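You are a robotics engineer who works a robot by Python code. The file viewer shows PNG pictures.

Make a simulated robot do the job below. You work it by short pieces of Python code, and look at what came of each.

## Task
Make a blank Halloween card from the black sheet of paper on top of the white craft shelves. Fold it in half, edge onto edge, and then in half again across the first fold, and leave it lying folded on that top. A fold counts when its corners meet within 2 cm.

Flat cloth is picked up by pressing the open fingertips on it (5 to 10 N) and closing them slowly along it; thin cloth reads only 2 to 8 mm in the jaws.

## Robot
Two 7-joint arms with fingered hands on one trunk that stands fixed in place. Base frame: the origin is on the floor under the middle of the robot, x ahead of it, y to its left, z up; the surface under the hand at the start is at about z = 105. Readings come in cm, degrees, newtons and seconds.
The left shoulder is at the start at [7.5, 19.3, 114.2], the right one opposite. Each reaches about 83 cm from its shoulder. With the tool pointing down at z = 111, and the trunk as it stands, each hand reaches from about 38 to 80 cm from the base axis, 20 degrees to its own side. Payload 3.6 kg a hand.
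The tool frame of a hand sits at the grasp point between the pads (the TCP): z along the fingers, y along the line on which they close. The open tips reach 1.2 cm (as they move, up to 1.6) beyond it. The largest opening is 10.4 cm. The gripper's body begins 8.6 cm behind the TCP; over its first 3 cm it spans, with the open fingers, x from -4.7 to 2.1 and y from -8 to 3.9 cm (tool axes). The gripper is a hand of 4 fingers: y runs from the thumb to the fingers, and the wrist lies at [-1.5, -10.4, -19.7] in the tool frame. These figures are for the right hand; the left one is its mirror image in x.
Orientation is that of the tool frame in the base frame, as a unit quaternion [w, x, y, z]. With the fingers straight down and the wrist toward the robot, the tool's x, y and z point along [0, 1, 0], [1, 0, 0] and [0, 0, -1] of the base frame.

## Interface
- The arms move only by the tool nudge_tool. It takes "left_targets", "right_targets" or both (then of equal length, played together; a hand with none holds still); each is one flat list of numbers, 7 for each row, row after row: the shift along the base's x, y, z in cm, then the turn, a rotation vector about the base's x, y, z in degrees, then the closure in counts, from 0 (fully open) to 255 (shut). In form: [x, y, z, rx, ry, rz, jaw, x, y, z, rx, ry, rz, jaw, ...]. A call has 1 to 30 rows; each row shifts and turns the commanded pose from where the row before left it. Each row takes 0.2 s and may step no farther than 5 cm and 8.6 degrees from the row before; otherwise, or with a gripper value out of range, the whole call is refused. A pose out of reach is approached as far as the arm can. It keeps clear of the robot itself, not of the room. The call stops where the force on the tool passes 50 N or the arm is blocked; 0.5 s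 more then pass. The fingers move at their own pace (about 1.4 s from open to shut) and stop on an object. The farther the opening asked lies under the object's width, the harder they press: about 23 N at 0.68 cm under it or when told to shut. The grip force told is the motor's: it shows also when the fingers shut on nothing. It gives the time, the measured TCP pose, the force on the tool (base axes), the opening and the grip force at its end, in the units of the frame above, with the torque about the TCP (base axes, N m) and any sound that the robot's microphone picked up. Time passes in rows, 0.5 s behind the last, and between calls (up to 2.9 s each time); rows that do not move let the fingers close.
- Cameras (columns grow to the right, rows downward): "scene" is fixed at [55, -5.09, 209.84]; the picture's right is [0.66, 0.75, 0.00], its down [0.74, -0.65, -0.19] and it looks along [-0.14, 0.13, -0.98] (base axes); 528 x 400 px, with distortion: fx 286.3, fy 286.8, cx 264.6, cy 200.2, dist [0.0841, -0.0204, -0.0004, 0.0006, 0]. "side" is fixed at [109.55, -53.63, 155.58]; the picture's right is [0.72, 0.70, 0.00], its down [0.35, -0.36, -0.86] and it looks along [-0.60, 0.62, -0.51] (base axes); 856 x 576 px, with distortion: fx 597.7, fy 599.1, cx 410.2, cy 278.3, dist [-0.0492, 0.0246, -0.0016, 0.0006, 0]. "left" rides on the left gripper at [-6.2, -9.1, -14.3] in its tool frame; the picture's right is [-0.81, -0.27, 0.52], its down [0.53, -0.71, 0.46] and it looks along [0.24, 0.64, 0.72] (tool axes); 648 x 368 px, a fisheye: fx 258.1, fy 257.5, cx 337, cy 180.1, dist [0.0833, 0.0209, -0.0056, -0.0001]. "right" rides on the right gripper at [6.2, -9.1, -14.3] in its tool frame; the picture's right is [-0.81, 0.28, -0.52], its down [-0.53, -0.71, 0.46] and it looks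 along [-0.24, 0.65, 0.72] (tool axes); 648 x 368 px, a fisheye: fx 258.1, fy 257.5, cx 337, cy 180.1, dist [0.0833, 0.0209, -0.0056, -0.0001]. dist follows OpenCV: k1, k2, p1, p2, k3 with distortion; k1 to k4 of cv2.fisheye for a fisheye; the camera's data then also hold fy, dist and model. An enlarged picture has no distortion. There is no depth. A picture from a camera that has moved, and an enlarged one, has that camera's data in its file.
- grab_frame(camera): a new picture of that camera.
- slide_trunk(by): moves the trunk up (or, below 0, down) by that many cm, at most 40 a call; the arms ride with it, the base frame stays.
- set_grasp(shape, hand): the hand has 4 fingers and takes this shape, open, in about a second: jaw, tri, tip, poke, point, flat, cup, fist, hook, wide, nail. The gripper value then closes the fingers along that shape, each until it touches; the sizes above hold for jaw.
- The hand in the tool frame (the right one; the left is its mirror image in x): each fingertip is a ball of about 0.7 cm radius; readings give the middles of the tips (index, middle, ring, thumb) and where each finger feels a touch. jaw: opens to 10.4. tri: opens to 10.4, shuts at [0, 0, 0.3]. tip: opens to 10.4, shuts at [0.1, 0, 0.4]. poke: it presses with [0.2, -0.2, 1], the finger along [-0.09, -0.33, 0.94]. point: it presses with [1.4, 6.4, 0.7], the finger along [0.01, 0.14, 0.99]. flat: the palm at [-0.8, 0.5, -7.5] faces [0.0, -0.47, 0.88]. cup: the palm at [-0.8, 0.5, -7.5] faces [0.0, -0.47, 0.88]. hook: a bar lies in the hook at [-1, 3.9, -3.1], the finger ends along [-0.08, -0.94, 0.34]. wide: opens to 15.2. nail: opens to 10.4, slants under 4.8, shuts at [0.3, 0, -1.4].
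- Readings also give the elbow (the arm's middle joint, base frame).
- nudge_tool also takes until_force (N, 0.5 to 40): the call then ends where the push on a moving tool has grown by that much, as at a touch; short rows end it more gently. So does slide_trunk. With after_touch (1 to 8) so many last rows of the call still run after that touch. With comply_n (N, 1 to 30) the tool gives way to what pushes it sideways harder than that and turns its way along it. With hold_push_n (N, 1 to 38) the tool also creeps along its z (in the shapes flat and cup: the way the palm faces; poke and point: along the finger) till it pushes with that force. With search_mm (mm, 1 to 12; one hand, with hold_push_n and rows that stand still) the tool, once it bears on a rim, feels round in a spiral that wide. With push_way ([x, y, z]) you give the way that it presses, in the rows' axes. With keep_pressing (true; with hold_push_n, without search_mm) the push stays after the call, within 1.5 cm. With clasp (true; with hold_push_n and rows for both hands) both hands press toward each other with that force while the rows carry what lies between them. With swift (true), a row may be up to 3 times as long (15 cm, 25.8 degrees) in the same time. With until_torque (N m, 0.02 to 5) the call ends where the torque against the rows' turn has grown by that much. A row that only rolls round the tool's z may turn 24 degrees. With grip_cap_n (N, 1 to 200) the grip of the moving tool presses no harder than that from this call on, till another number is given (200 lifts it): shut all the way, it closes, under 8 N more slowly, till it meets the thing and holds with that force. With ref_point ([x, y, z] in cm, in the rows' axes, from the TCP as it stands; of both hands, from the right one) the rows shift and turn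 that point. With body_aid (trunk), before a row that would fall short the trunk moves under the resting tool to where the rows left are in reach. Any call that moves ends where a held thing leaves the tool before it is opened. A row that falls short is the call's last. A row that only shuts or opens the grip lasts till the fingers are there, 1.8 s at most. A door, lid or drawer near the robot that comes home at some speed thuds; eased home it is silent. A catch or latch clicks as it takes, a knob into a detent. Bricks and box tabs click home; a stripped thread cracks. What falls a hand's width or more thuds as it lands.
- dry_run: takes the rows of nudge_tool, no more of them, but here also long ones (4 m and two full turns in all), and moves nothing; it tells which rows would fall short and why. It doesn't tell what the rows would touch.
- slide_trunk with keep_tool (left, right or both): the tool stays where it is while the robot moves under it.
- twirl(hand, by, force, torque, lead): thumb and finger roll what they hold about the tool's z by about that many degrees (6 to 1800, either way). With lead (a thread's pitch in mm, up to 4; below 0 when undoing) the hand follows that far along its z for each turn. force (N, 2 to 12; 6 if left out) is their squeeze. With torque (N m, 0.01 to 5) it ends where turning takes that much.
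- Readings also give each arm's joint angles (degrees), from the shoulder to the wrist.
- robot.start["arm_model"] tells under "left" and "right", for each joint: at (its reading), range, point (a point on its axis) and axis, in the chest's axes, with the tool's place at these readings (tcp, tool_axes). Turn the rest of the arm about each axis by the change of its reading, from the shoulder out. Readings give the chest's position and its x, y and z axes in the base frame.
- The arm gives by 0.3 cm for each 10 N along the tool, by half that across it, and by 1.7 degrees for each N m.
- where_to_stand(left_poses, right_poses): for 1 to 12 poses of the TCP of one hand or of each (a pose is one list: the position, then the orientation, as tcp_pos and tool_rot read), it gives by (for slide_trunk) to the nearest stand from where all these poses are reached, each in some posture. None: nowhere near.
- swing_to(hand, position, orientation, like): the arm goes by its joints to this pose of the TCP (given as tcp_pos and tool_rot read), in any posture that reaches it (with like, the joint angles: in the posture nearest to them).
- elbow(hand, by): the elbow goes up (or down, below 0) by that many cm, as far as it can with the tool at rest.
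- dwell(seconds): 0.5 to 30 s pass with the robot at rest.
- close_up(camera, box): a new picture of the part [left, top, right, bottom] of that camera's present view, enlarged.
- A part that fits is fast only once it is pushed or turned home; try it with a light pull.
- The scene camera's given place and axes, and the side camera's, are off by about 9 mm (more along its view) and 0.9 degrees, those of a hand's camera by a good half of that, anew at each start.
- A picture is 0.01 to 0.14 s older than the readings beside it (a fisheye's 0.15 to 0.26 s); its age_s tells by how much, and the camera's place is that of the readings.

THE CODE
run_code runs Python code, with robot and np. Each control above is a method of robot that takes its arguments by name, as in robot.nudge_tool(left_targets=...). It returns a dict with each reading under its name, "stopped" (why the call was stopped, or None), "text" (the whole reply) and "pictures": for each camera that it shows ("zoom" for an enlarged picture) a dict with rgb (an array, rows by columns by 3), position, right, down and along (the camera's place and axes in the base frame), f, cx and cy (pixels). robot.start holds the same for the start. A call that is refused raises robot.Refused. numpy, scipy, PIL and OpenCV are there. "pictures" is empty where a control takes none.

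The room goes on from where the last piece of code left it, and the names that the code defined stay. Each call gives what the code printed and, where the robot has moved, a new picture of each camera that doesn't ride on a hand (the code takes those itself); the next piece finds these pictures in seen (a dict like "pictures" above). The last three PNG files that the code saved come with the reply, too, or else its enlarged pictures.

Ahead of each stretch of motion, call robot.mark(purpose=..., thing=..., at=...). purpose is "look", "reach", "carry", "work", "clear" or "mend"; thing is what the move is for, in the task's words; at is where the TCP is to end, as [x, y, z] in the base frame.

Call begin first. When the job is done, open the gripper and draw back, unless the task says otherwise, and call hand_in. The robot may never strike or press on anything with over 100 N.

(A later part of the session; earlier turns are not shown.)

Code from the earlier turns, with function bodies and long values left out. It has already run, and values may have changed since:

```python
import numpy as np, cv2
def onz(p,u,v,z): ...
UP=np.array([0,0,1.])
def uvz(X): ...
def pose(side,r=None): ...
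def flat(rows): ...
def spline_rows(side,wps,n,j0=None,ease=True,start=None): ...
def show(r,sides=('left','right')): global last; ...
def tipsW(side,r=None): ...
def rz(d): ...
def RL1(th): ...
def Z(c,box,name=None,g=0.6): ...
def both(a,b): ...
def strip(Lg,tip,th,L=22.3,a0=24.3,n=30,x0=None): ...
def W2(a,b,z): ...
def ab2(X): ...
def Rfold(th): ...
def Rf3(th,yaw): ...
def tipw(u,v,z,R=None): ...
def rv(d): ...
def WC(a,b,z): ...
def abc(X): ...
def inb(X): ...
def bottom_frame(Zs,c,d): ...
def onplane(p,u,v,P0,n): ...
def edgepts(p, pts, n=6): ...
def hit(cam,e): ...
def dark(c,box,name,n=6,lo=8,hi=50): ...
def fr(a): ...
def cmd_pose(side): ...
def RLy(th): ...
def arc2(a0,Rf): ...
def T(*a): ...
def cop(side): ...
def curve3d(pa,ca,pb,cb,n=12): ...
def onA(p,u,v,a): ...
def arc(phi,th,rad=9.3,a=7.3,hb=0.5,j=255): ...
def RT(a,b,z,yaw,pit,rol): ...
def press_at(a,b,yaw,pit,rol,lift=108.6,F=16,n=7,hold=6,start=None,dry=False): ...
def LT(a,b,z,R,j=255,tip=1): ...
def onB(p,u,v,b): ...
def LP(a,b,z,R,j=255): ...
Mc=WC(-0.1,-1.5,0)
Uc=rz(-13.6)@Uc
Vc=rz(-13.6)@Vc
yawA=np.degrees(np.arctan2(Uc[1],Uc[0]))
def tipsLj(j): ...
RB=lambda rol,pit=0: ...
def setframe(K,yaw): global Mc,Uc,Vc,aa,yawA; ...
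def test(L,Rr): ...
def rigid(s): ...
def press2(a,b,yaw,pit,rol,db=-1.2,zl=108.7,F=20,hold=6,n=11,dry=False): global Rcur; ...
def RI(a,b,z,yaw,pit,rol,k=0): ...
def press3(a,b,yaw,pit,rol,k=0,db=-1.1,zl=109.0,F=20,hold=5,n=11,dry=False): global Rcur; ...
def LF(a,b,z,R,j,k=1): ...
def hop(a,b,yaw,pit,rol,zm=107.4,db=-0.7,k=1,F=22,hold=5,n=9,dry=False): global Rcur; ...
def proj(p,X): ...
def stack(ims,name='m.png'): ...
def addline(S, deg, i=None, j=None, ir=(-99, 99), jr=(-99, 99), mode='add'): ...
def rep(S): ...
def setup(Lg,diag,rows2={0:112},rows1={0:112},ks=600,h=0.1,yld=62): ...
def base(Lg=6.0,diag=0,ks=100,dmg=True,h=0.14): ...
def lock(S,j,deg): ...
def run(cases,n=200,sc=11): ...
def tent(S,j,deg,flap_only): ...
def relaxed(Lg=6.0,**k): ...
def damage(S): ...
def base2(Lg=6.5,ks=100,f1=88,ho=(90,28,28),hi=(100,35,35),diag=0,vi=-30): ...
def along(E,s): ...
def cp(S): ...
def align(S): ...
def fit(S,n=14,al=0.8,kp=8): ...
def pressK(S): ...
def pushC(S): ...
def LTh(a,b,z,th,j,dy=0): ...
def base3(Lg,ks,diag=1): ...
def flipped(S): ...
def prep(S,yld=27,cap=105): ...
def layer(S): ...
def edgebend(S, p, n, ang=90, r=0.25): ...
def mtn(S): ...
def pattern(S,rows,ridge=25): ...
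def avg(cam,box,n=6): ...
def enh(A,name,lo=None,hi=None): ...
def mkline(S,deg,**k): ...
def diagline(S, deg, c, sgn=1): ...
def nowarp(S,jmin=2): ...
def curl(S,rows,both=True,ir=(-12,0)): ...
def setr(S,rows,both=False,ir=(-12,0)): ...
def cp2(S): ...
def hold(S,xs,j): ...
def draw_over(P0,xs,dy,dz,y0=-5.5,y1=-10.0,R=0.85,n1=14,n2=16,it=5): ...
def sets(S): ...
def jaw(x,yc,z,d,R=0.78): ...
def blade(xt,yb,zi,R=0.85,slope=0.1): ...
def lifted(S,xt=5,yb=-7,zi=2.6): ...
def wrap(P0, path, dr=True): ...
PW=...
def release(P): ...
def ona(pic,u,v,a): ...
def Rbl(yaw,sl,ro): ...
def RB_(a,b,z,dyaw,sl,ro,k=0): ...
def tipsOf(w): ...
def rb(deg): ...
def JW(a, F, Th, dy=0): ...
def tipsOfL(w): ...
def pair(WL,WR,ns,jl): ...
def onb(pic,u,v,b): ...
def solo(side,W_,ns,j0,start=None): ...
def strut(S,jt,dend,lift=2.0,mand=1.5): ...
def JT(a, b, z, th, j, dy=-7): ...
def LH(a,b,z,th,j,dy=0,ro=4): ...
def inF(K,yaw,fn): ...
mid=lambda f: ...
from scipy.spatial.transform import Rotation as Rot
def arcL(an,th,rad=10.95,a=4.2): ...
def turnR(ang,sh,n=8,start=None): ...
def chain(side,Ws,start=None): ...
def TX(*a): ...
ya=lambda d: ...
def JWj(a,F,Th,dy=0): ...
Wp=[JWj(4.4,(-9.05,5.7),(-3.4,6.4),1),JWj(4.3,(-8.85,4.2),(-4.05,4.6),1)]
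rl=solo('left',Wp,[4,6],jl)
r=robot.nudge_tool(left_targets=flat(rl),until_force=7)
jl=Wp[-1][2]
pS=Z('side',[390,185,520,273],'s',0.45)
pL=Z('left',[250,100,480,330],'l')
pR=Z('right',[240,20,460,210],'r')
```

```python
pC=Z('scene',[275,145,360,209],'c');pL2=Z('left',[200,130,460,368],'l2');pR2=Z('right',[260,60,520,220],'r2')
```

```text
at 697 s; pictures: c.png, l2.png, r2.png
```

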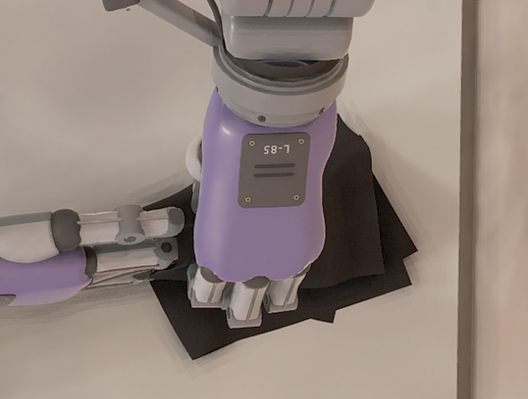

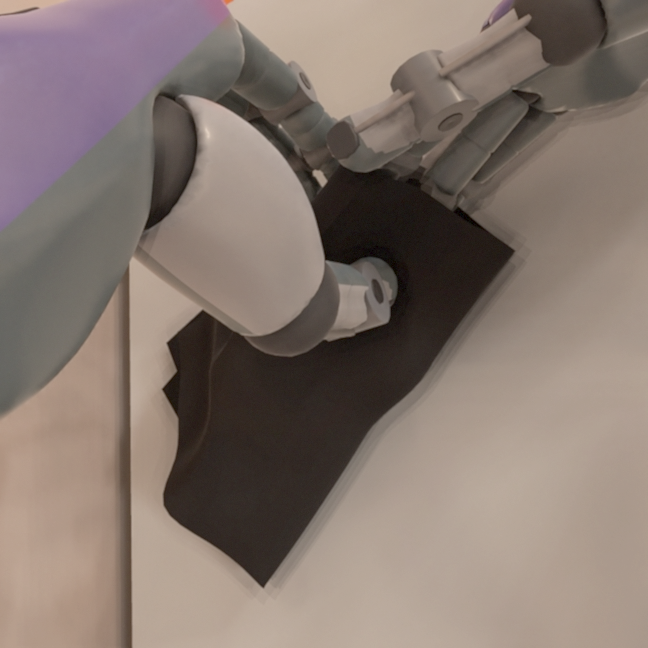

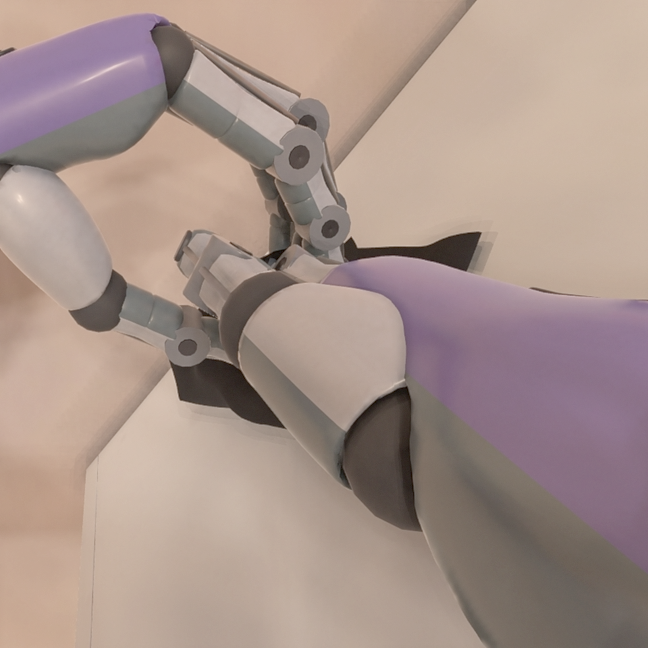

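```python
P_={}
P_['K']=TX((pL2,515,250),(pS,200,328))
P_['Hf']=TX((pL2,264,587),(pR2,179,400))
P_['M1']=TX((pS,376,493),(pC,193,360))
P_['A']=TX((pS,810,402),(pC,412,284),(pL2,167,342))
P_['D']=TX((pS,808,368),(pC,418,251),(pL2,162,390))
P_['B']=TX((pS,663,456),(pC,333,322),(pR2,481,233))
P_['C']=TX((pS,745,358),(pC,385,274))
P_['ridge far']=TX((pS,652,166),(pL2,165,500),(pC,367,148))
for k,(X,e) in P_.items(): print(k,abc(X).round(1),e)
print('M2',ona(pS,256,343,1.6),onb(pS,256,343,-8.3),onb(pS,256,343,-8.0))
print(ya(P_['Hf'][0]-P_['K'][0]),ya(P_['D'][0]-P_['M1'][0]))
o=(Mc.copy(),yawA);setframe(P_['K'][0],ya(P_['Hf'][0]-P_['K'][0]))
for k,(X,e) in P_.items(): print(k,abc(X).round(1))
print(abc(tipsW('right')).round(1),abc(tipsW('left')).round(1));setframe(*o)
```

```text
K [  0.4  -4.4 106.4] [0.05 0.05]
Hf [ 13.8   1.9 105.9] [0.01 0.01]
M1 [  4.2 -13.1 105.5] [0.02 0.02]
A [ 17.4  -8.7 105.3] [0.08 0.09 0.13]
D [ 17.9  -6.6 105.3] [0.11 0.15 0.21]
B [ 11.5 -12.2 103.7] [1.97 2.03 3.75]
C [ 15.4  -8.4 106.6] [0.04 0.04]
ridge far [ 14.2  -1.5 109.6] [0.09 0.16 0.12]
M2 [1.6, -7.8, 107.5] [1.5, -8.3, 107.8] [1.6, -8.0, 107.7]
75.16273847301207 75.12996370297274
K [  0.    0.  106.4]
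Hf [ 14.8   0.  105.9]
M1 [ -0.3  -9.4 105.5]
A [ 13.5 -11.  105.3]
D [ 14.9  -9.4 105.3]
B [  6.7 -11.7 103.7]
C [ 11.9 -10.  106.6]
ridge far [ 13.7  -3.2 109.6]
[[  4.2  -4.1 110. ]
 [  4.9  -4.  107.6]
 [  3.3  -4.2 105.7]
 [  0.6  -2.7 113.8]] [[  1.6  -5.7 109.3]
 [  3.2  -6.3 109.3]
 [  4.8  -6.9 109.7]
 [  3.9  -1.9 109.9]]
at 697 s; pictures: none, as the robot has not moved
```

```python
o=(Mc.copy(),yawA);Kn=P_['K'][0].copy();setframe(Kn,75.1)
print('B',T((pS,663,456),(pC,333,322)))
for nm in ('S5','PW','F0','PZ','PS0','PS1','PS2'):
    print(nm,rep(globals()[nm]))
for nm in ('S5','PW','PZ'):
    print(nm);sets(globals()[nm])
print(PW.pins if len(PW.pins)<12 else len(PW.pins),[(b[0].round(1).tolist()) for b in PW.balls][:40])
stack([globals()[nm].draw(sc=11,sz=(300,180)) for nm in ('S5','PW','PZ')])
```

```text
B ([8.3, -11.0, 105.0], [0.02, 0.02])
S5 ({'A': [14.5, -10.3, 0.1], 'B': [14.4, -11.9, 0.9], 'C': [14.2, -11.0, 5.8], 'D': [14.7, -10.0, -0.0], 'M1': [-0.5, -9.5, 0.4], 'M2': [-0.5, -11.2, 2.8], 'K': [-0.3, 0.1, 1.6], 'Ho': [14.9, -0.7, 1.7], 'Hi': [14.9, -0.9, 1.7]}, {'AD': 0.4, 'BC': 5.0, 'AB': 1.8, 'CD': 5.9, 'BD': 2.1, 'AC': 5.8, 'MM': 2.9, 'top': np.float64(5.8)})
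PW ({'A': [15.7, -9.1, 0.9], 'B': [14.6, -6.0, 0.9], 'C': [15.2, -6.4, 3.1], 'D': [16.3, -7.7, -0.0], 'M1': [1.3, -10.2, 0.5], 'M2': [-0.1, -3.7, 2.8], 'K': [-0.2, -0.3, 1.8], 'Ho': [14.7, 1.9, 1.3], 'Hi': [15.0, 1.5, 1.2]}, {'AD': 1.8, 'BC': 2.3, 'AB': 3.3, 'CD': 3.5, 'BD': 2.6, 'AC': 3.5, 'MM': 7.0, 'top': np.float64(7.6)})
F0 ({'A': [15.2, -8.5, 0.1], 'B': [15.0, -9.9, 0.0], 'C': [15.1, -9.6, 2.5], 'D': [15.5, -7.9, -0.0], 'M1': [0.3, -9.2, 0.3], 'M2': [-0.1, -10.3, 1.0], 'K': [-0.6, 0.4, 1.6], 'Ho': [14.6, 1.3, 1.6], 'Hi': [14.8, 1.1, 1.6]}, {'AD': 0.7, 'BC': 2.5, 'AB': 1.4, 'CD': 3.0, 'BD': 2.1, 'AC': 2.6, 'MM': 1.4, 'top': np.float64(3.6)})
PZ ({'A': [13.3, -12.0, 1.2], 'B': [14.8, -4.7, 0.7], 'C': [15.2, -4.4, 2.1], 'D': [14.3, -10.7, -0.0], 'M1': [-0.8, -9.4, 0.4], 'M2': [-0.1, -5.0, 2.8], 'K': [0.2, 0.8, 2.3], 'Ho': [15.2, -0.9, 1.4], 'Hi': [15.3, -1.4, 1.1]}, {'AD': 2.0, 'BC': 1.5, 'AB': 7.5, 'CD': 6.7, 'BD': 6.1, 'AC': 7.9, 'MM': 5.1, 'top': np.float64(7.4)})
PS0 ({'A': [8.9, -13.0, 0.1], 'B': [7.8, -14.0, 1.7], 'C': [8.0, -11.9, 8.1], 'D': [9.2, -12.8, -0.0], 'M1': [-2.9, -3.7, 0.4], 'M2': [-3.0, -3.5, 4.1], 'K': [2.9, 4.2, 1.4], 'Ho': [14.7, -5.4, 1.8], 'Hi': [14.6, -5.7, 1.7]}, {'AD': 0.4, 'BC': 6.7, 'AB': 2.2, 'CD': 8.2, 'BD': 2.5, 'AC': 8.1, 'MM': 3.7, 'top': np.float64(8.1)})
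PS1 ({'A': [10.0, -12.7, 0.1], 'B': [9.1, -14.0, 1.7], 'C': [9.1, -12.1, 7.6], 'D': [10.3, -12.5, -0.0], 'M1': [-2.3, -4.0, 0.4], 'M2': [-2.5, -4.6, 3.9], 'K': [2.9, 3.8, 1.6], 'Ho': [15.3, -4.9, 1.8], 'Hi': [15.3, -5.2, 1.8]}, {'AD': 0.4, 'BC': 6.2, 'AB': 2.2, 'CD': 7.7, 'BD': 2.6, 'AC': 7.6, 'MM': 3.6, 'top': np.float64(7.6)})
PS2 ({'A': [10.6, -13.0, 0.1], 'B': [9.7, -14.3, 1.0], 'C': [9.9, -12.4, 7.8], 'D': [10.9, -12.8, -0.0], 'M1': [-1.8, -4.5, 0.4], 'M2': [-2.3, -5.7, 3.5], 'K': [3.3, 3.6, 1.5], 'Ho': [15.8, -5.0, 1.8], 'Hi': [15.8, -5.3, 1.8]}, {'AD': 0.4, 'BC': 7.1, 'AB': 1.8, 'CD': 7.9, 'BD': 2.2, 'AC': 7.8, 'MM': 3.4, 'top': np.float64(7.8)})
S5
  row 2 [0, 1, 0, 0, 0, -1, -2, -4, -5, -6, -7, -7]  base [-8, -5, -5, -11]
  row 3 [0, 0, 0, 0, 0, -1, -1, -1, 56, 55, 52, 50]  base [3, 3, 0, -3]
  row 4 [0, 0, 0, 0, 0, -1, -1, -2, -2, -2, -2, -2]  base [0, 0, 0, 0]
  row 5 [0, 0, 0, 0, 0, 0, 0, -3, -4, -4, -3, -1]  base [0, 0, 0, 0]
  row 6 [0, 0, 0, 0, 0, 0, 0, 0, 0, 0, 0, 1]  base [-1, 0, 0, 0]
  row 7 [0, 0, 0, 0, 0, 0, 0, 0, 0, 0, 0, 1]  base [-3, 0, 0, 0]
  row 8 [0, 0, 0, 0, 0, 0, 0, 0, 0, 0, 0, 1]  base [-4, 0, 0, 0]
PW
  row 2 [0, 1, 0, 0, 0, -1, -2, -4, -5, -6, -7, -7]  base [-8, -5, -5, -11]
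  row 3 [0, 0, 0, 0, 0, -1, 0, 8, 56, 55, 52, 50]  base [3, 3, 0, -3]
  row 4 [7, 1, 6, 7, 8, 4, 0, -2, -2, -2, -2, -2]  base [0, 0, 0, 0]
  row 5 [67, 64, 63, 58, 49, 39, 29, 16, 5, -2, -3, -1]  base [0, 0, 0, 0]
  row 6 [0, 1, 2, 4, 0, 0, 0, 0, 0, 0, 0, 1]  base [-1, 0, 0, 0]
  row 7 [0, 0, 0, 0, 0, 0, 0, 0, 0, 0, 0, 1]  base [-3, 0, 0, 0]
  row 8 [0, 0, 0, 0, 0, 0, 0, 0, 0, 0, 0, 1]  base [-4, 0, 0, 0]
PZ
  row 2 [0, 1, 0, 0, 0, -1, -2, -4, -5, -6, -7, -7]  base [-8, -5, -5, -11]
  row 3 [0, 0, 0, 0, 0, -1, 0, 8, 56, 55, 52, 50]  base [3, 3, 0, -3]
  row 4 [7, 1, 6, 7, 8, 4, 0, -2, -2, -2, -2, -2]  base [0, 0, 0, 0]
  row 5 [67, 64, 64, 62, 63, 64, 65, 66, 64, 63, 60, 55]  base [0, 0, 0, 0]
  row 6 [0, 2, 3, 5, 6, 7, 7, 5, 4, 1, 0, 1]  base [-1, 0, 0, 0]
  row 7 [0, 0, 0, 0, 0, 0, 0, 0, 0, 0, 0, 1]  base [-3, 0, 0, 0]
  row 8 [0, 0, 0, 0, 0, 0, 0, 0, 0, 0, 0, 1]  base [-4, 0, 0, 0]
{196: (np.float64(2.1863072660993663), np.float64(-1.9633097413773808), np.float64(-0.002149712690950423)), 158: (np.float64(4.732841149807519), np.float64(-2.0263283638392875), np.float64(-0.00017663807609522088)), 194: (np.float64(2.128218002873368), np.float64(-4.508446074973519), np.float64(-0.00860263351653178))} [[5.0, -2.6, 5.9], [4.2, -2.6, 5.9], [3.4, -2.6, 6.0], [2.6, -2.6, 6.0], [1.8, -2.6, 6.1], [1.0, -2.6, 6.1], [0.2, -2.6, 6.2], [-0.6, -2.6, 6.2], [-1.4, -2.6, 6.3], [-2.2, -2.6, 6.3], [5.0, -2.6, 3.8], [4.2, -2.6, 3.9], [3.4, -2.6, 4.0], [2.6, -2.6, 4.0], [1.8, -2.6, 4.1], [1.0, -2.6, 4.2], [0.2, -2.6, 4.3], [-0.6, -2.6, 4.4], [-1.4, -2.6, 4.4], [-2.2, -2.6, 4.5], [1.9, -4.7, 3.9], [3.6, -4.7, 3.8], [5.3, -4.7, 4.2], [2.5, -0.5, 3.9], [1.9, -5.0, 4.8], [3.6, -5.0, 4.7], [5.3, -5.0, 5.1], [2.5, -0.2, 4.8], [1.9, -5.3, 5.7], [3.6, -5.3, 5.6], [5.3, -5.3, 6.0], [2.5, 0.1, 5.7]]
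at 697 s; pictures: m.png
```

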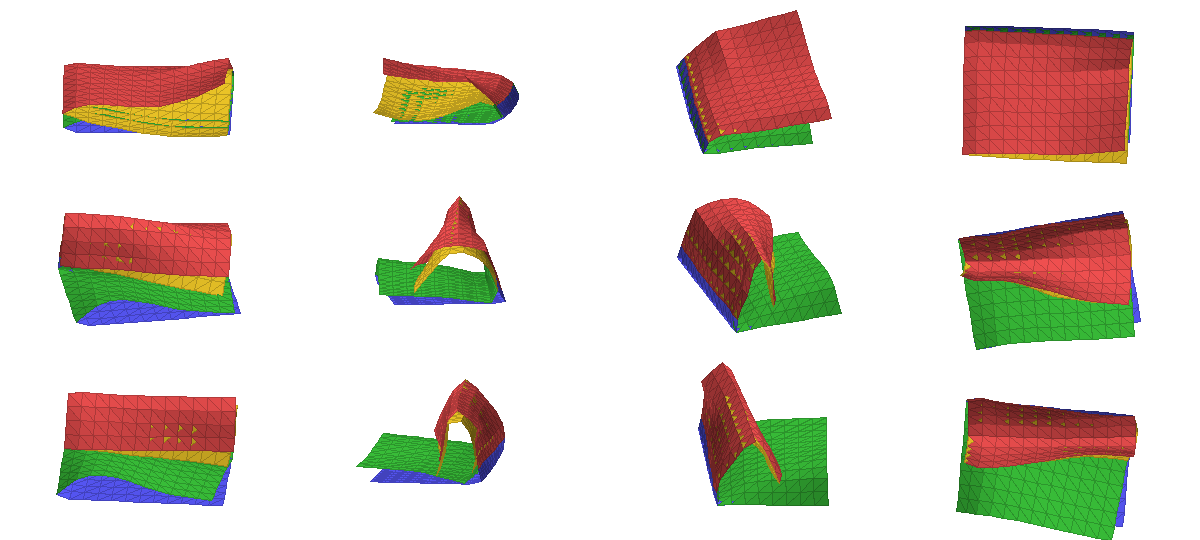

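```python
setframe(*o)
Wp=[JWj(4.5,(-9.3,5.6),(-3.3,6.3),1),JWj(4.7,(-9.0,8.5),(-2.6,9.2),1),JWj(5.2,(-7.0,11.8),(-0.6,12.5),8)]
rl=spline_rows('left',Wp,12,j0=jl,start=cmd_pose('left'))
print(robot.dry_run(left_targets=flat(rl))['text'][:60])
robot.mark(purpose='mend',thing='folded black card',at=[float(x) for x in Wp[-1][0]])
r=robot.nudge_tool(left_targets=flat(rl),until_force=9);show(r);jl=Wp[-1][2]
print(abc(tipsW('right')).round(1),abc(tipsW('left')).round(1))
pS=Z('side',[390,185,520,273],'s',0.45);pL=Z('left',[230,110,480,360],'l');pR=Z('right',[240,20,460,210],'r')
```

```text
every row is in reach
left fingertips at the last pose, as n
t 700.9 stopped None
left tcp uvz [ 14.38  11.45 117.34] F [-0.3, 0.2, 0.2] T [-0.01, -0.01, -0.01] gap 4.87 grip 0.1 q [5.0, 117.0, 55.8, 107.3, 118.3, -75.9, 8.3] elbow [-21.21   8.02 128.24]
   tips [[17.5, 11.48, 116.71], [17.24, 13.15, 116.6], [16.89, 14.68, 117.1], [11.15, 10.83, 117.39]]
right tcp uvz [ 10.71   4.3  110.32] F [0.6, -0.3, 2.4] T [0.0, -0.3, -0.03] gap 9.62 grip 0.0 q [82.0, 13.7, -56.0, 123.8, -132.0, 49.4, -70.4] elbow [ 38.94 -32.24  96.57]
   tips [[16.91, 12.11, 110.12], [16.37, 12.69, 107.6], [17.0, 11.42, 105.6], [17.24, 8.3, 113.83]]
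  | right_still pressing with: 3
  | left joints allow a turn about the tool's z of: [100.0, -110.0]
  | chest position: [5.73, -0.12, 115.27]
[[  5.9  -6.6 110.1]
 [  6.5  -6.  107.6]
 [  5.2  -6.6 105.6]
 [  2.1  -6.7 113.8]] [[  5.3  -7.1 116.7]
 [  7.   -6.9 116.6]
 [  8.5  -6.7 117.1]
 [  4.9  -0.7 117.4]]
at 701 s; pictures: scene, side, s.png, l.png, r.png
```

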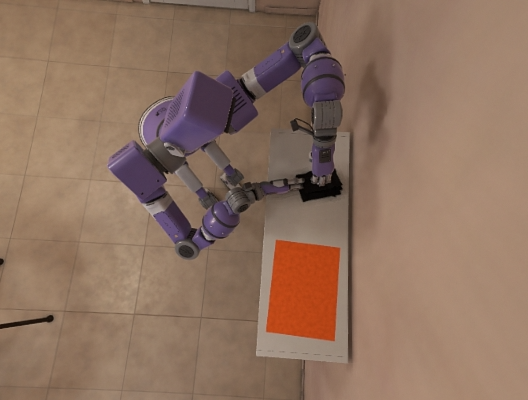

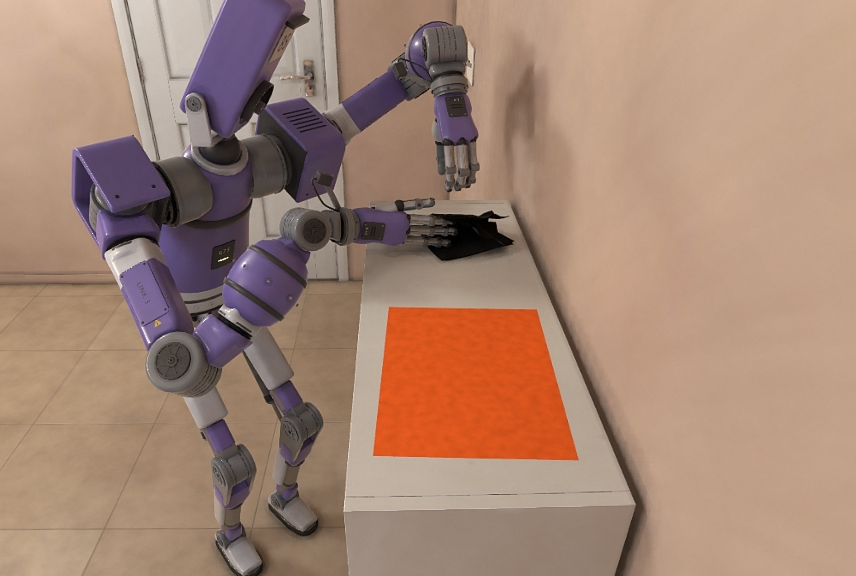

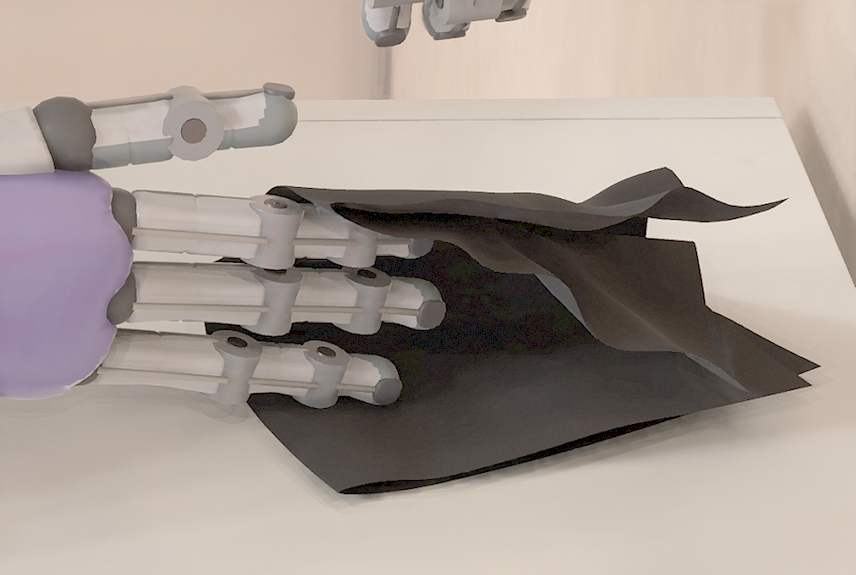

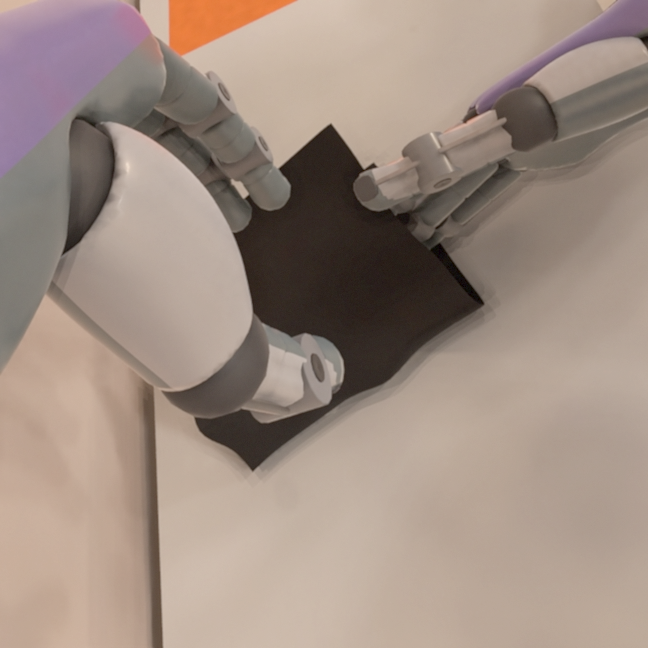

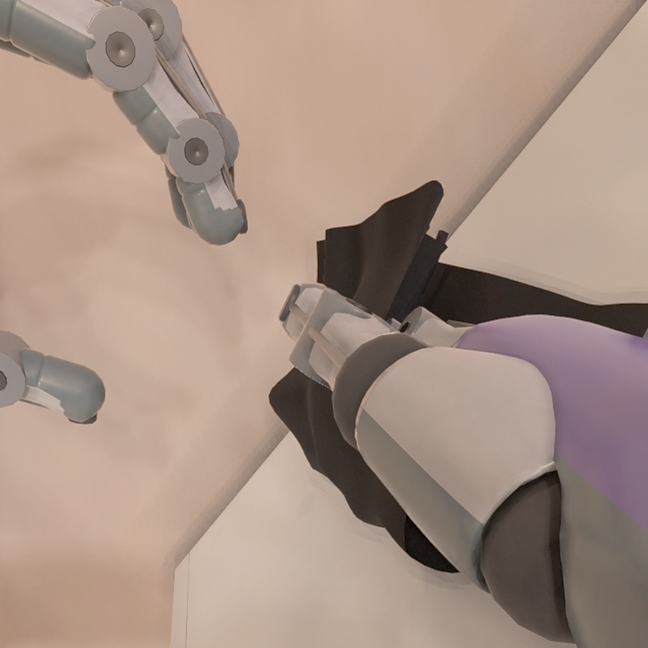

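```python
pC=Z('scene',[275,145,360,209],'c');pS2=Z('side',[430,195,520,256],'s2',0.4)
P_={}
P_['K']=TX((pL,485,303),(pS,206,325))
P_['M1']=TX((pS,339,492),(pC,184,352))
P_['M2']=TX((pS,330,205),(pL,331,124))
P_['C']=TX((pS,788,199),(pR,440,182))
for k,(X,e) in P_.items(): print(k,abc(X).round(1),e)
print('Hf',abc(onz(pL,253,471,106)).round(1),'D',abc(onz(pS,821,367,105.3)).round(1))
```

```text
K [  0.7  -3.2 105.9] [0.07 0.07]
M1 [  3.5 -12.5 105.3] [0.24 0.24]
M2 [  3.  -10.9 113.1] [0.07 0.07]
C [ 14.5 -11.9 111. ] [2.08 2.08]
Hf [ 14.1   0.5 106. ] D [ 18.1  -6.6 105.3]
at 701 s; pictures: c.png, s2.png
```

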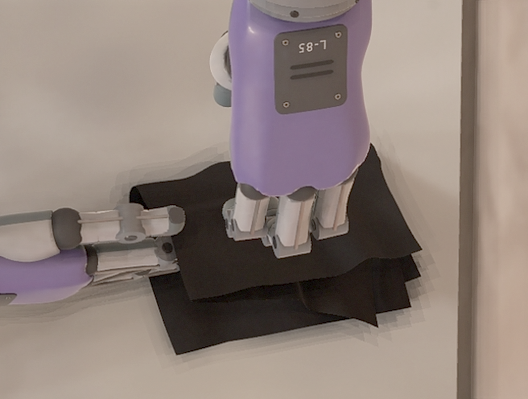

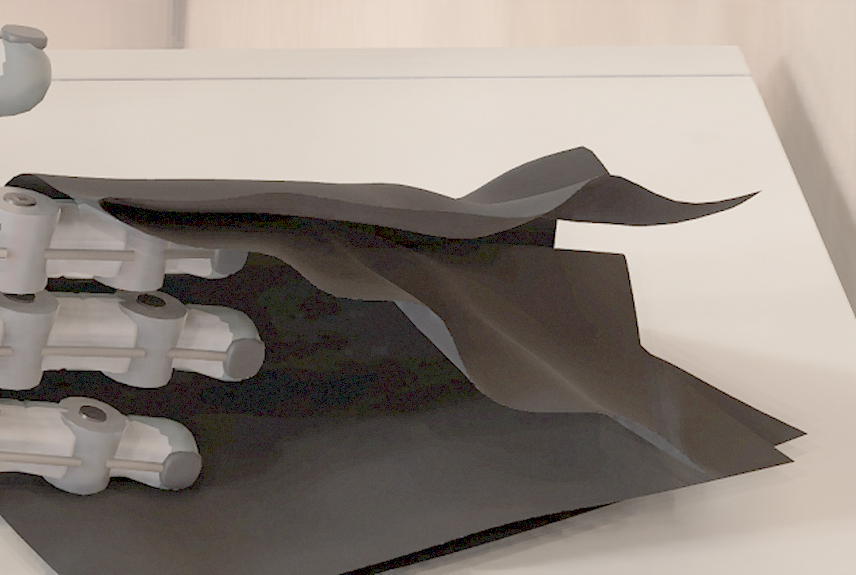

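```python
print('B',T((pS2,705,475),(pC,377,326)),'C',T((pS,788,199),(pC,422,248)),'A',T((pS,811,384),(pC,411,307)),'D',T((pS,821,367),(pC,421,275)))
setframe(WC(0.7,-3.2,0),66)
print('B',T((pS2,705,475),(pC,377,326)),'C',T((pS,788,199),(pC,422,248)),'A',T((pS,811,384),(pC,411,307)),'D',T((pS,821,367),(pC,421,275)))
print('hinge',[abc(onz(pL,*px,106.3)).round(1).tolist() for px in ((485,303),(425,345),(385,383),(335,406),(290,440),(253,471))], 'ridge',T((pS,665,168),(pL,195,422),(pC,392,205)))
print(abc(tipsW('right')).round(1),abc(tipsW('left')).round(1))
WL=[LH(10.8,-0.3,8,95,40,0,5),LH(10.8,-0.6,1.0,95,40,0,5),LH(9,-0.6,11,96,140,0,0),JWj(7.3,(-6.8,7),(-0.8,7.6)),JWj(7.3,(-7.0,4.2),(-2.3,4.6)),JWj(10.3,(-7.0,4.2),(-2.3,4.6))]
for w in WL: print(tipsOfL(w),uvz(w[0]+w[1]@np.array([1.5,-10.4,-19.7])).round(1))
print(robot.dry_run(left_targets=flat(chain('left',WL)))['text'][:300])
WR=[RB_(4.2,-4.7,110.6,-8,10,90,0),RB_(8.6,-4.6,110.6,0,8,90,0)]
for w in WR: print(tipsOf(w))
print(robot.dry_run(right_targets=flat(chain('right',WR)))['text'][:300])
```

```text
B ([14.7, -11.6, 107.1], [0.02, 0.02]) C ([16.4, -8.0, 111.3], [0.05, 0.05]) A ([16.7, -10.4, 106.8], [0.03, 0.03]) D ([17.6, -8.4, 106.2], [0.03, 0.03])
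B ([11.1, -11.9, 107.1], [0.02, 0.02]) C ([13.7, -8.9, 111.3], [0.05, 0.05]) A ([13.4, -11.4, 106.8], [0.03, 0.03]) D ([14.8, -9.7, 106.2], [0.03, 0.03])
hinge [[-0.1, 0.1, 106.3], [3.3, 0.0, 106.3], [5.8, 0.3, 106.3], [8.5, -0.2, 106.3], [11.3, -0.2, 106.3], [13.8, -0.0, 106.3]] ridge ([13.6, -3.9, 109.5], [0.95, 1.34, 1.87])
[[  4.1  -4.7 110.1]
 [  4.8  -4.3 107.6]
 [  3.4  -4.5 105.6]
 [  0.4  -3.8 113.8]] [[  3.3  -5.  116.7]
 [  5.   -5.3 116.6]
 [  6.6  -5.5 117.1]
 [  4.8   1.2 117.4]]
[[10.8, -0.3, 113.0], [12.5, -0.3, 112.8], [14.2, -0.4, 113.0], [11.5, 9.9, 113.9]] [ -3.6  16.4 134. ]
[[10.8, -0.6, 106.0], [12.5, -0.6, 105.8], [14.2, -0.7, 106.0], [11.5, 9.6, 106.9]] [ -3.3  16.5 127. ]
[[9.0, -0.6, 116.0], [10.7, -0.6, 115.9], [12.4, -0.7, 116.3], [9.6, 5.5, 116.7]] [  0.1  13.8 137.3]
[[7.3, -6.8, 112.0], [9.0, -6.8, 111.9], [10.7, -6.9, 112.3], [7.9, -0.8, 112.7]] [  6.5  14.2 133.2]
[[7.3, -7.0, 109.2], [9.0, -7.0, 109.1], [10.7, -7.1, 109.5], [7.9, -2.3, 109.7]] [  7.   14.3 130.2]
[[10.3, -7.0, 109.2], [12.0, -7.0, 109.1], [13.7, -7.1, 109.5], [10.9, -2.3, 109.7]] [  6.1  17.2 130.2]
every row is in reach
left fingertips at the last pose, as now bent (base frame): [[52.1, 27.5, 109.1], [52.9, 29.1, 109.1], [53.5, 30.6, 109.5], [46.6, 30.6, 109.7]]
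[[4.2, -4.7, 110.6], [4.9, -4.9, 108.2], [3.6, -4.6, 106.3], [0.2, -4.0, 115.0]]
[[8.6, -4.6, 110.6], [9.4, -4.7, 108.2], [8.1, -4.5, 106.3], [4.4, -4.5, 114.9]]
every row is in reach
right fingertips at the last pose, as now bent (base frame): [[48.9, 27.2, 110.7], [48.7, 28.1, 108.2], [48.8, 26.8, 106.2], [47.3, 23.4, 114.2]]
at 701 s; pictures: scene, side
```

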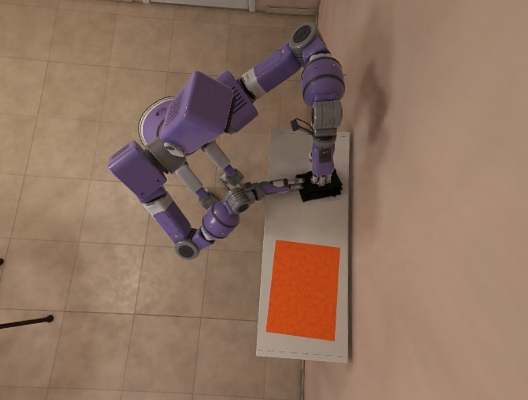

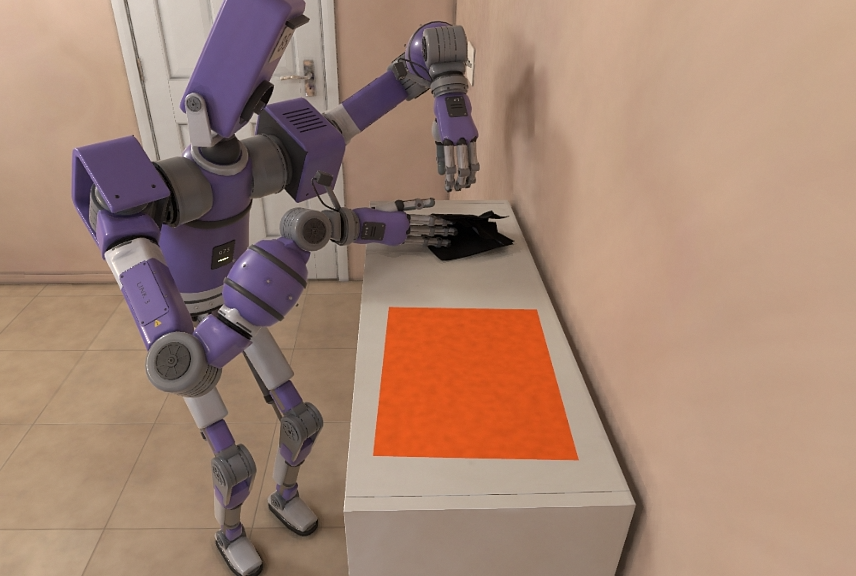

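```python
WL=[LH(8.5,-1.0,11,95,90,0,3),LH(10.6,0.3,5.0,95,40,0,5),LH(10.6,-0.45,1.5,95,40,0,5)]
rl=spline_rows('left',WL,15,j0=jl,start=cmd_pose('left'));jl=40
print(robot.dry_run(left_targets=flat(rl))['text'][:60])
robot.mark(purpose='mend',thing='folded black card',at=[float(x) for x in WL[-1][0]-[0,0,0.5]])
r=robot.nudge_tool(left_targets=flat(rl));show(r,('left',))
print(abc(tipsW('right')).round(1),abc(tipsW('left')).round(1))
pS=Z('side',[390,185,520,273],'s',0.45);pL=Z('left',[230,60,480,310],'l');pR=Z('right',[240,20,460,210],'r')
```

```text
every row is in reach
left fingertips at the last pose, as n
t 704.6 stopped None
left tcp uvz [  5.75  15.9  107.34] F [-0.6, -0.2, 0.4] T [-0.04, -0.04, -0.01] gap 8.6 grip 0.1 q [9.5, 90.8, 46.6, 116.5, 104.1, -80.7, 7.3] elbow [-28.52   7.54 115.7 ]
   tips [[10.76, 16.89, 106.5], [10.1, 18.62, 106.36], [9.68, 20.11, 106.68], [0.8, 14.25, 107.54]]
  | right_still pressing with: 3
  | left joints allow a turn about the tool's z of: [160.0, -180.0]
  | chest position: [5.73, -0.12, 115.27]
[[  4.1  -4.6 110.1]
 [  4.8  -4.3 107.6]
 [  3.4  -4.5 105.6]
 [  0.4  -3.7 113.8]] [[ 10.6  -0.4 106.5]
 [ 12.5  -0.3 106.4]
 [ 14.   -0.4 106.7]
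 [ 11.3   9.9 107.5]]
at 706 s; pictures: scene, side, s.png, l.png, r.png
```

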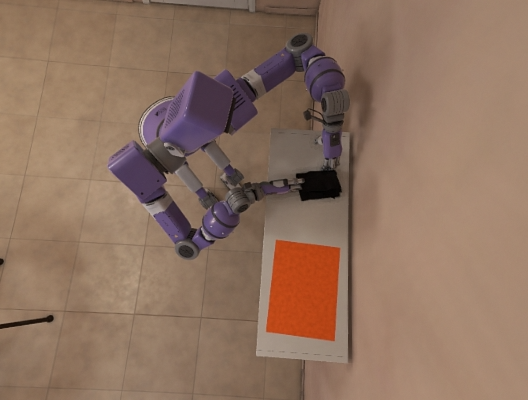

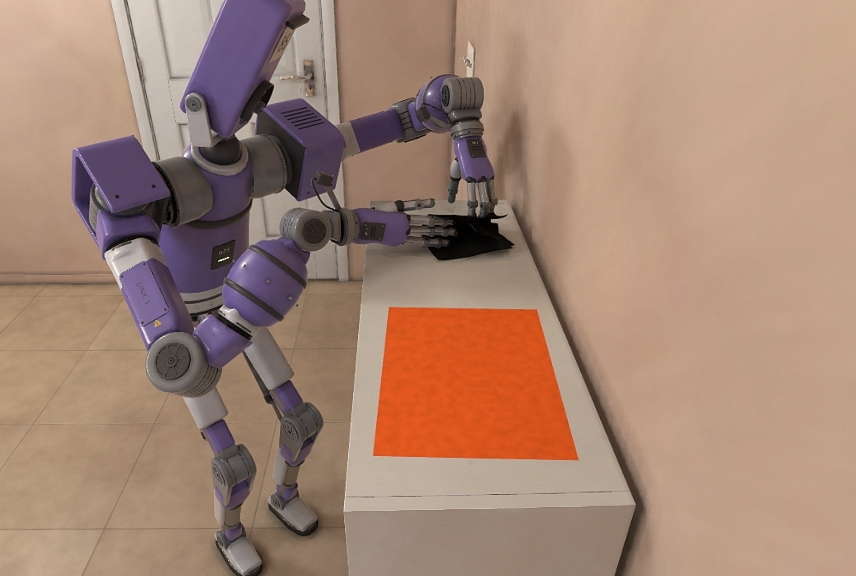

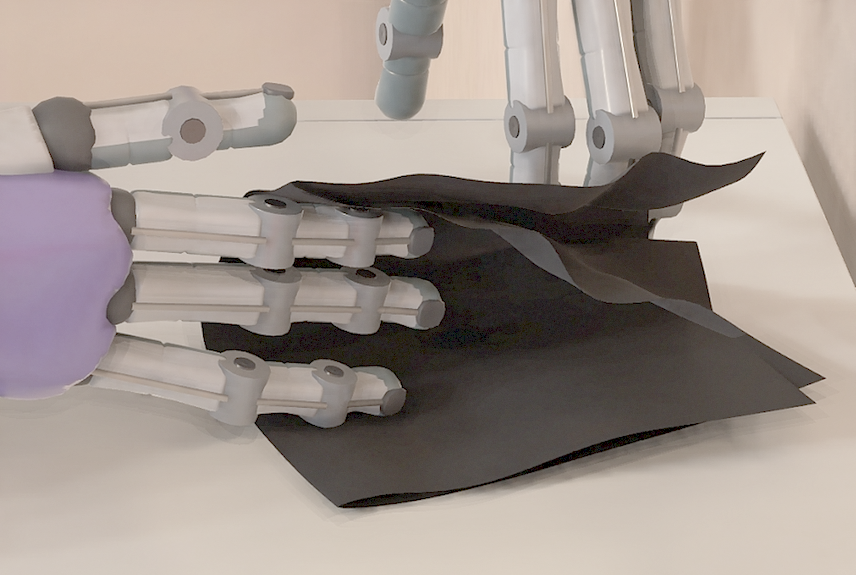

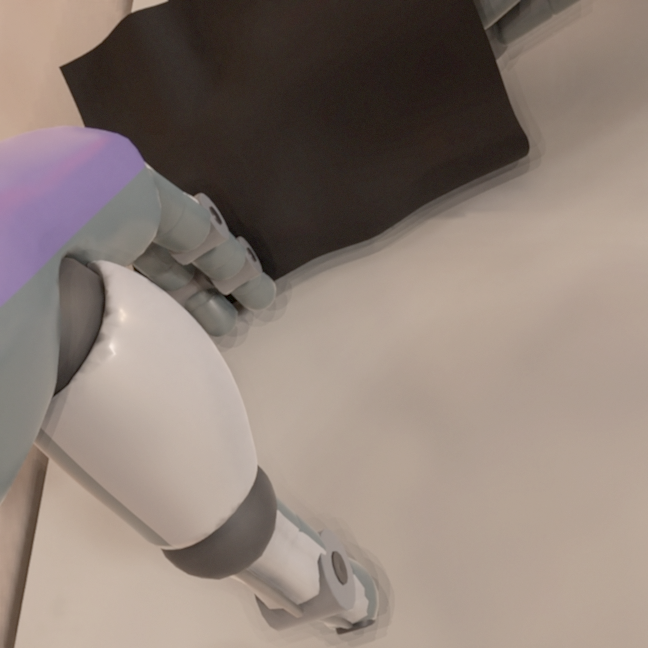

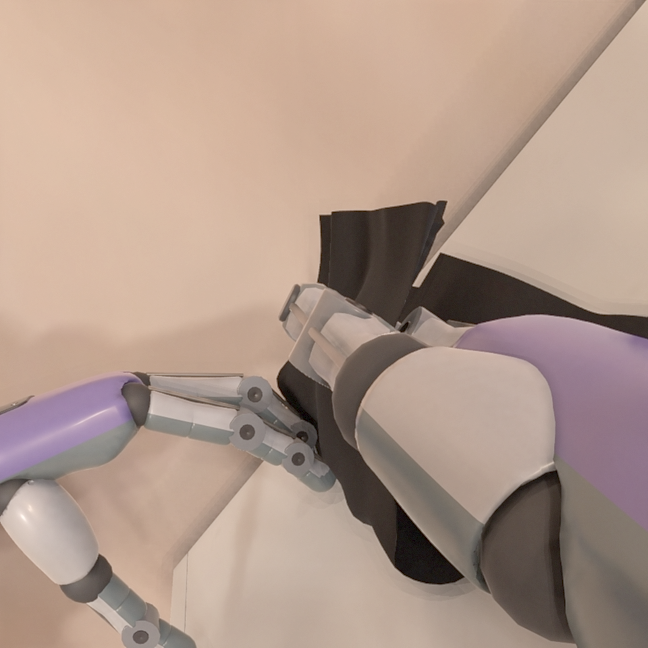

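```python
pC=Z('scene',[275,145,360,209],'c')
print('hinge',[abc(onz(pL,*px,106.3)).round(1).tolist() for px in ((529,152),(430,203),(375,238),(320,258),(275,280))])
print('M1',abc(onz(pS,340,506,105.2)).round(1),'M2',T((pS,296,181),(pC,178,296)))
```

```text
hinge [[0.1, 0.5, 106.3], [3.6, 0.3, 106.3], [5.8, 0.4, 106.3], [7.8, -0.1, 106.3], [9.6, -0.3, 106.3]]
M1 [ -0.3 -10.2 105.2] M2 ([-0.7, -7.9, 113.8], [0.12, 0.12])
at 706 s; pictures: c.png
```

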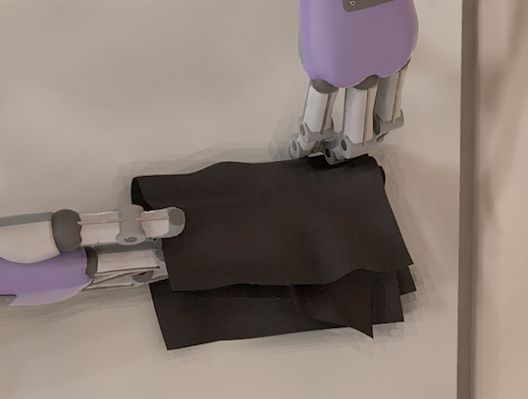

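```python
setframe(WC(0,0.1,0),62.5);t0=abc(tipsW('right'));print(t0.round(1))
pr,Rr=pose('right');I0=tipsW('right')[0]
def mvR(dyaw,dsl,d):
    R_=rz(dyaw)@Rot.from_rotvec(Vc*np.radians(dsl)).as_matrix();return (I0+d+R_@(pr-I0),R_@Rr,0)
Wp=[mvR(2,0,0.1*Uc+0.5*UP),mvR(10,-2,2.3*Uc+0.25*Vc+0.55*UP)]
rr=spline_rows('right',Wp,9,start=(pr,Rr))
print(robot.dry_run(right_targets=flat(rr))['text'][:200])
robot.mark(purpose='mend',thing='folded black card',at=[float(x) for x in Wp[-1][0]])
r=robot.nudge_tool(right_targets=flat(rr),until_force=7);show(r)
print(abc(tipsW('right')).round(1),abc(tipsW('left')).round(1))
pS=Z('side',[390,185,520,273],'s',0.45);pL=Z('left',[230,60,480,310],'l');pC=Z('scene',[275,145,360,209],'c')
```

```text
[[  4.4  -4.5 110.1]
 [  5.1  -4.1 107.6]
 [  3.7  -4.4 105.6]
 [  0.6  -3.8 113.8]]
every row is in reach
right fingertips at the last pose, as now bent (base frame): [[47.7, 25.4, 110.5], [47.5, 26.2, 108.0], [47.2, 24.9, 106.1], [45.8, 21.8, 114.2]]
t 708.3 stopped None
left tcp uvz [  5.8   15.88 107.27] F [-0.5, 0.4, 0.3] T [0.0, -0.02, -0.01] gap 8.6 grip 0.1 q [9.5, 90.9, 46.6, 116.3, 104.2, -80.7, 7.2] elbow [-28.52   7.54 115.7 ]
   tips [[10.8, 16.86, 106.42], [10.15, 18.6, 106.29], [9.73, 20.09, 106.6], [0.85, 14.23, 107.48]]
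right tcp uvz [ 11.34   5.6  110.65] F [0.2, -0.5, 0.3] T [0.01, -0.03, 0.0] gap 9.62 grip 0.0 q [87.0, 14.9, -57.6, 113.1, -107.8, 40.0, -90.9] elbow [ 40.19 -31.68  98.88]
   tips [[16.11, 14.36, 110.53], [15.42, 14.89, 108.04], [16.19, 13.73, 105.96], [17.17, 10.58, 114.14]]
  | right joints allow a turn about the tool's z of: [360.0, -20.0]
  | chest position: [5.76, -0.1, 115.27]
[[  6.8  -4.3 110.5]
 [  7.5  -3.8 108. ]
 [  6.1  -4.2 106. ]
 [  2.9  -4.4 114.1]] [[ 10.6   0.1 106.4]
 [ 12.4   0.3 106.3]
 [ 14.    0.3 106.6]
 [ 10.6  10.4 107.5]]
at 708 s; pictures: scene, side, s.png, l.png, c.png
```

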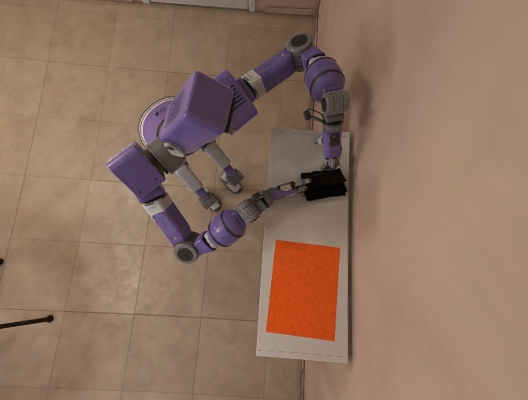

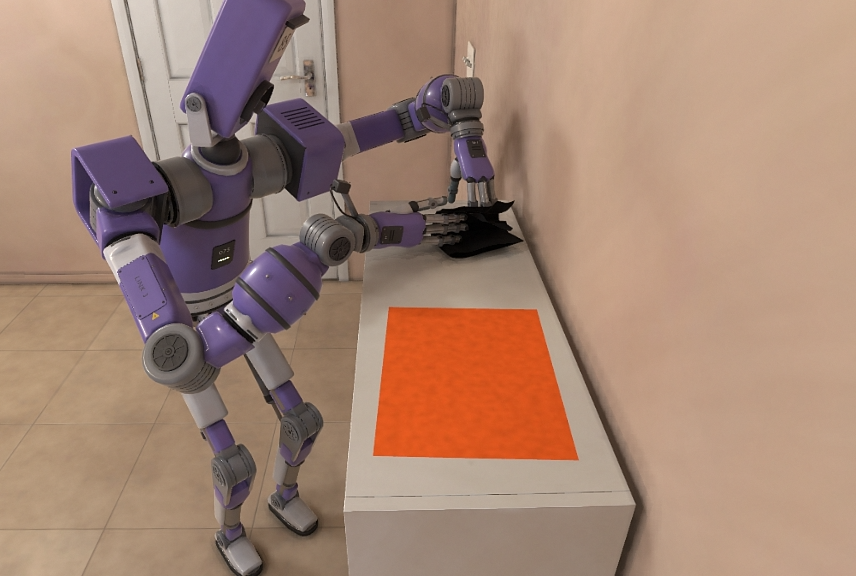

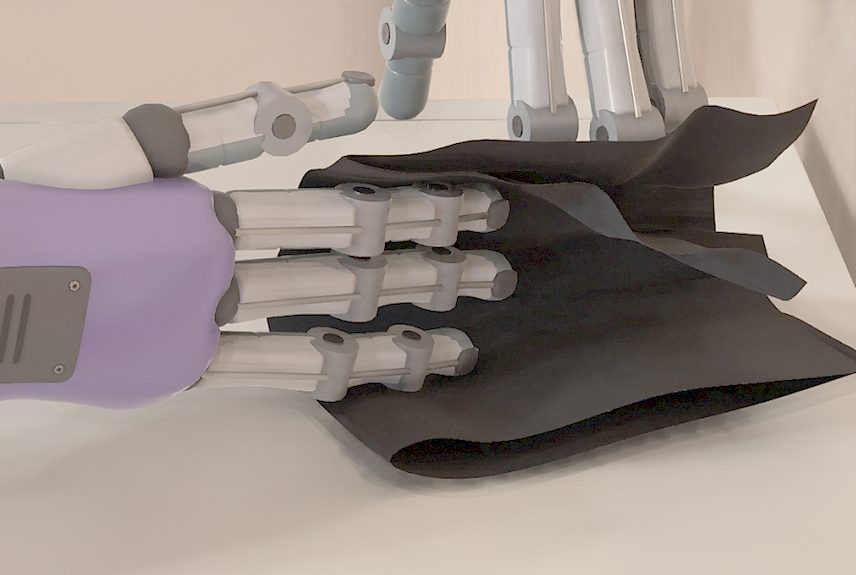

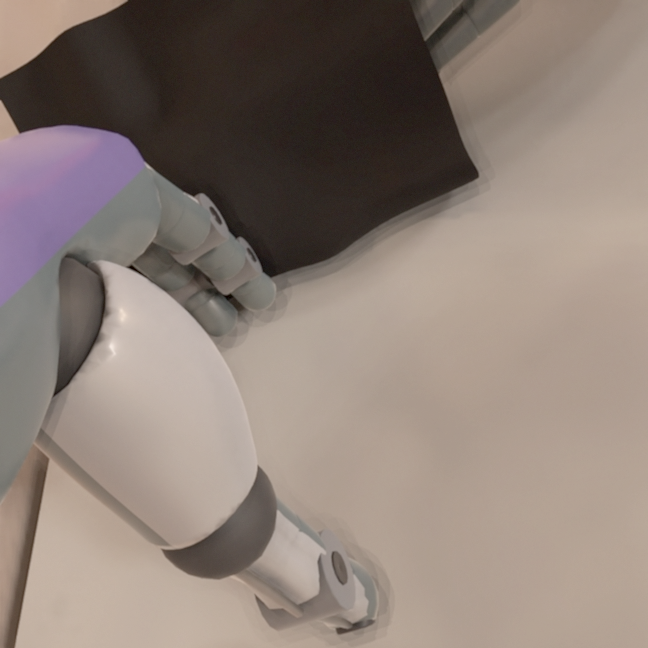

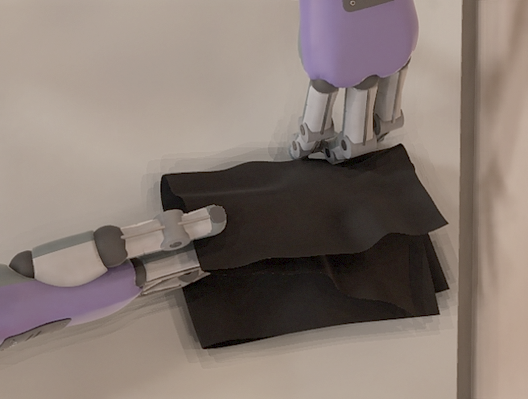

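```python
r=robot.nudge_tool(right_targets=[0,0,-0.15,0,0,0,0]*3+[0,0,0,0,0,0,0]*2+(list(-Uc*4.6/8)+[0,0,0,0])*8,hold_push_n=3.0,push_way=[0,0,-1],keep_pressing=True) if robot.mark(purpose='mend',thing='folded black card',at=[float(x) for x in pose('right')[0]-4.6*Uc-0.4*UP]) or True else None
show(r,('right',))
print(abc(tipsW('right')).round(1),abc(tipsW('left')).round(1))
pS=Z('side',[390,185,520,273],'s',0.45);pL=Z('left',[230,60,480,310],'l');pC=Z('scene',[275,145,360,209],'c')
```

```text
t 711.6 stopped None
right tcp uvz [ 12.38   1.22 110.07] F [0.7, 1.2, 4.2] T [0.21, -0.47, 0.12] gap 9.62 grip 0.2 q [83.5, 22.3, -55.8, 122.1, -107.4, 39.9, -90.2] elbow [ 41.8  -35.99  97.86]
   tips [[17.16, 9.97, 110.09], [16.47, 10.54, 107.6], [17.26, 9.41, 105.52], [18.19, 6.14, 113.65]]
  | right_still pressing with: 3
  | right joints allow a turn about the tool's z of: [360.0, -20.0]
  | chest position: [5.74, -0.1, 115.27]
[[  2.3  -4.2 110.1]
 [  3.   -3.7 107.6]
 [  1.7  -4.1 105.5]
 [ -1.7  -4.2 113.7]] [[ 10.6   0.1 106.4]
 [ 12.2   0.3 106.3]
 [ 14.    0.3 106.6]
 [ 10.6  10.4 107.5]]
at 712 s; pictures: scene, side, s.png, l.png, c.png
```

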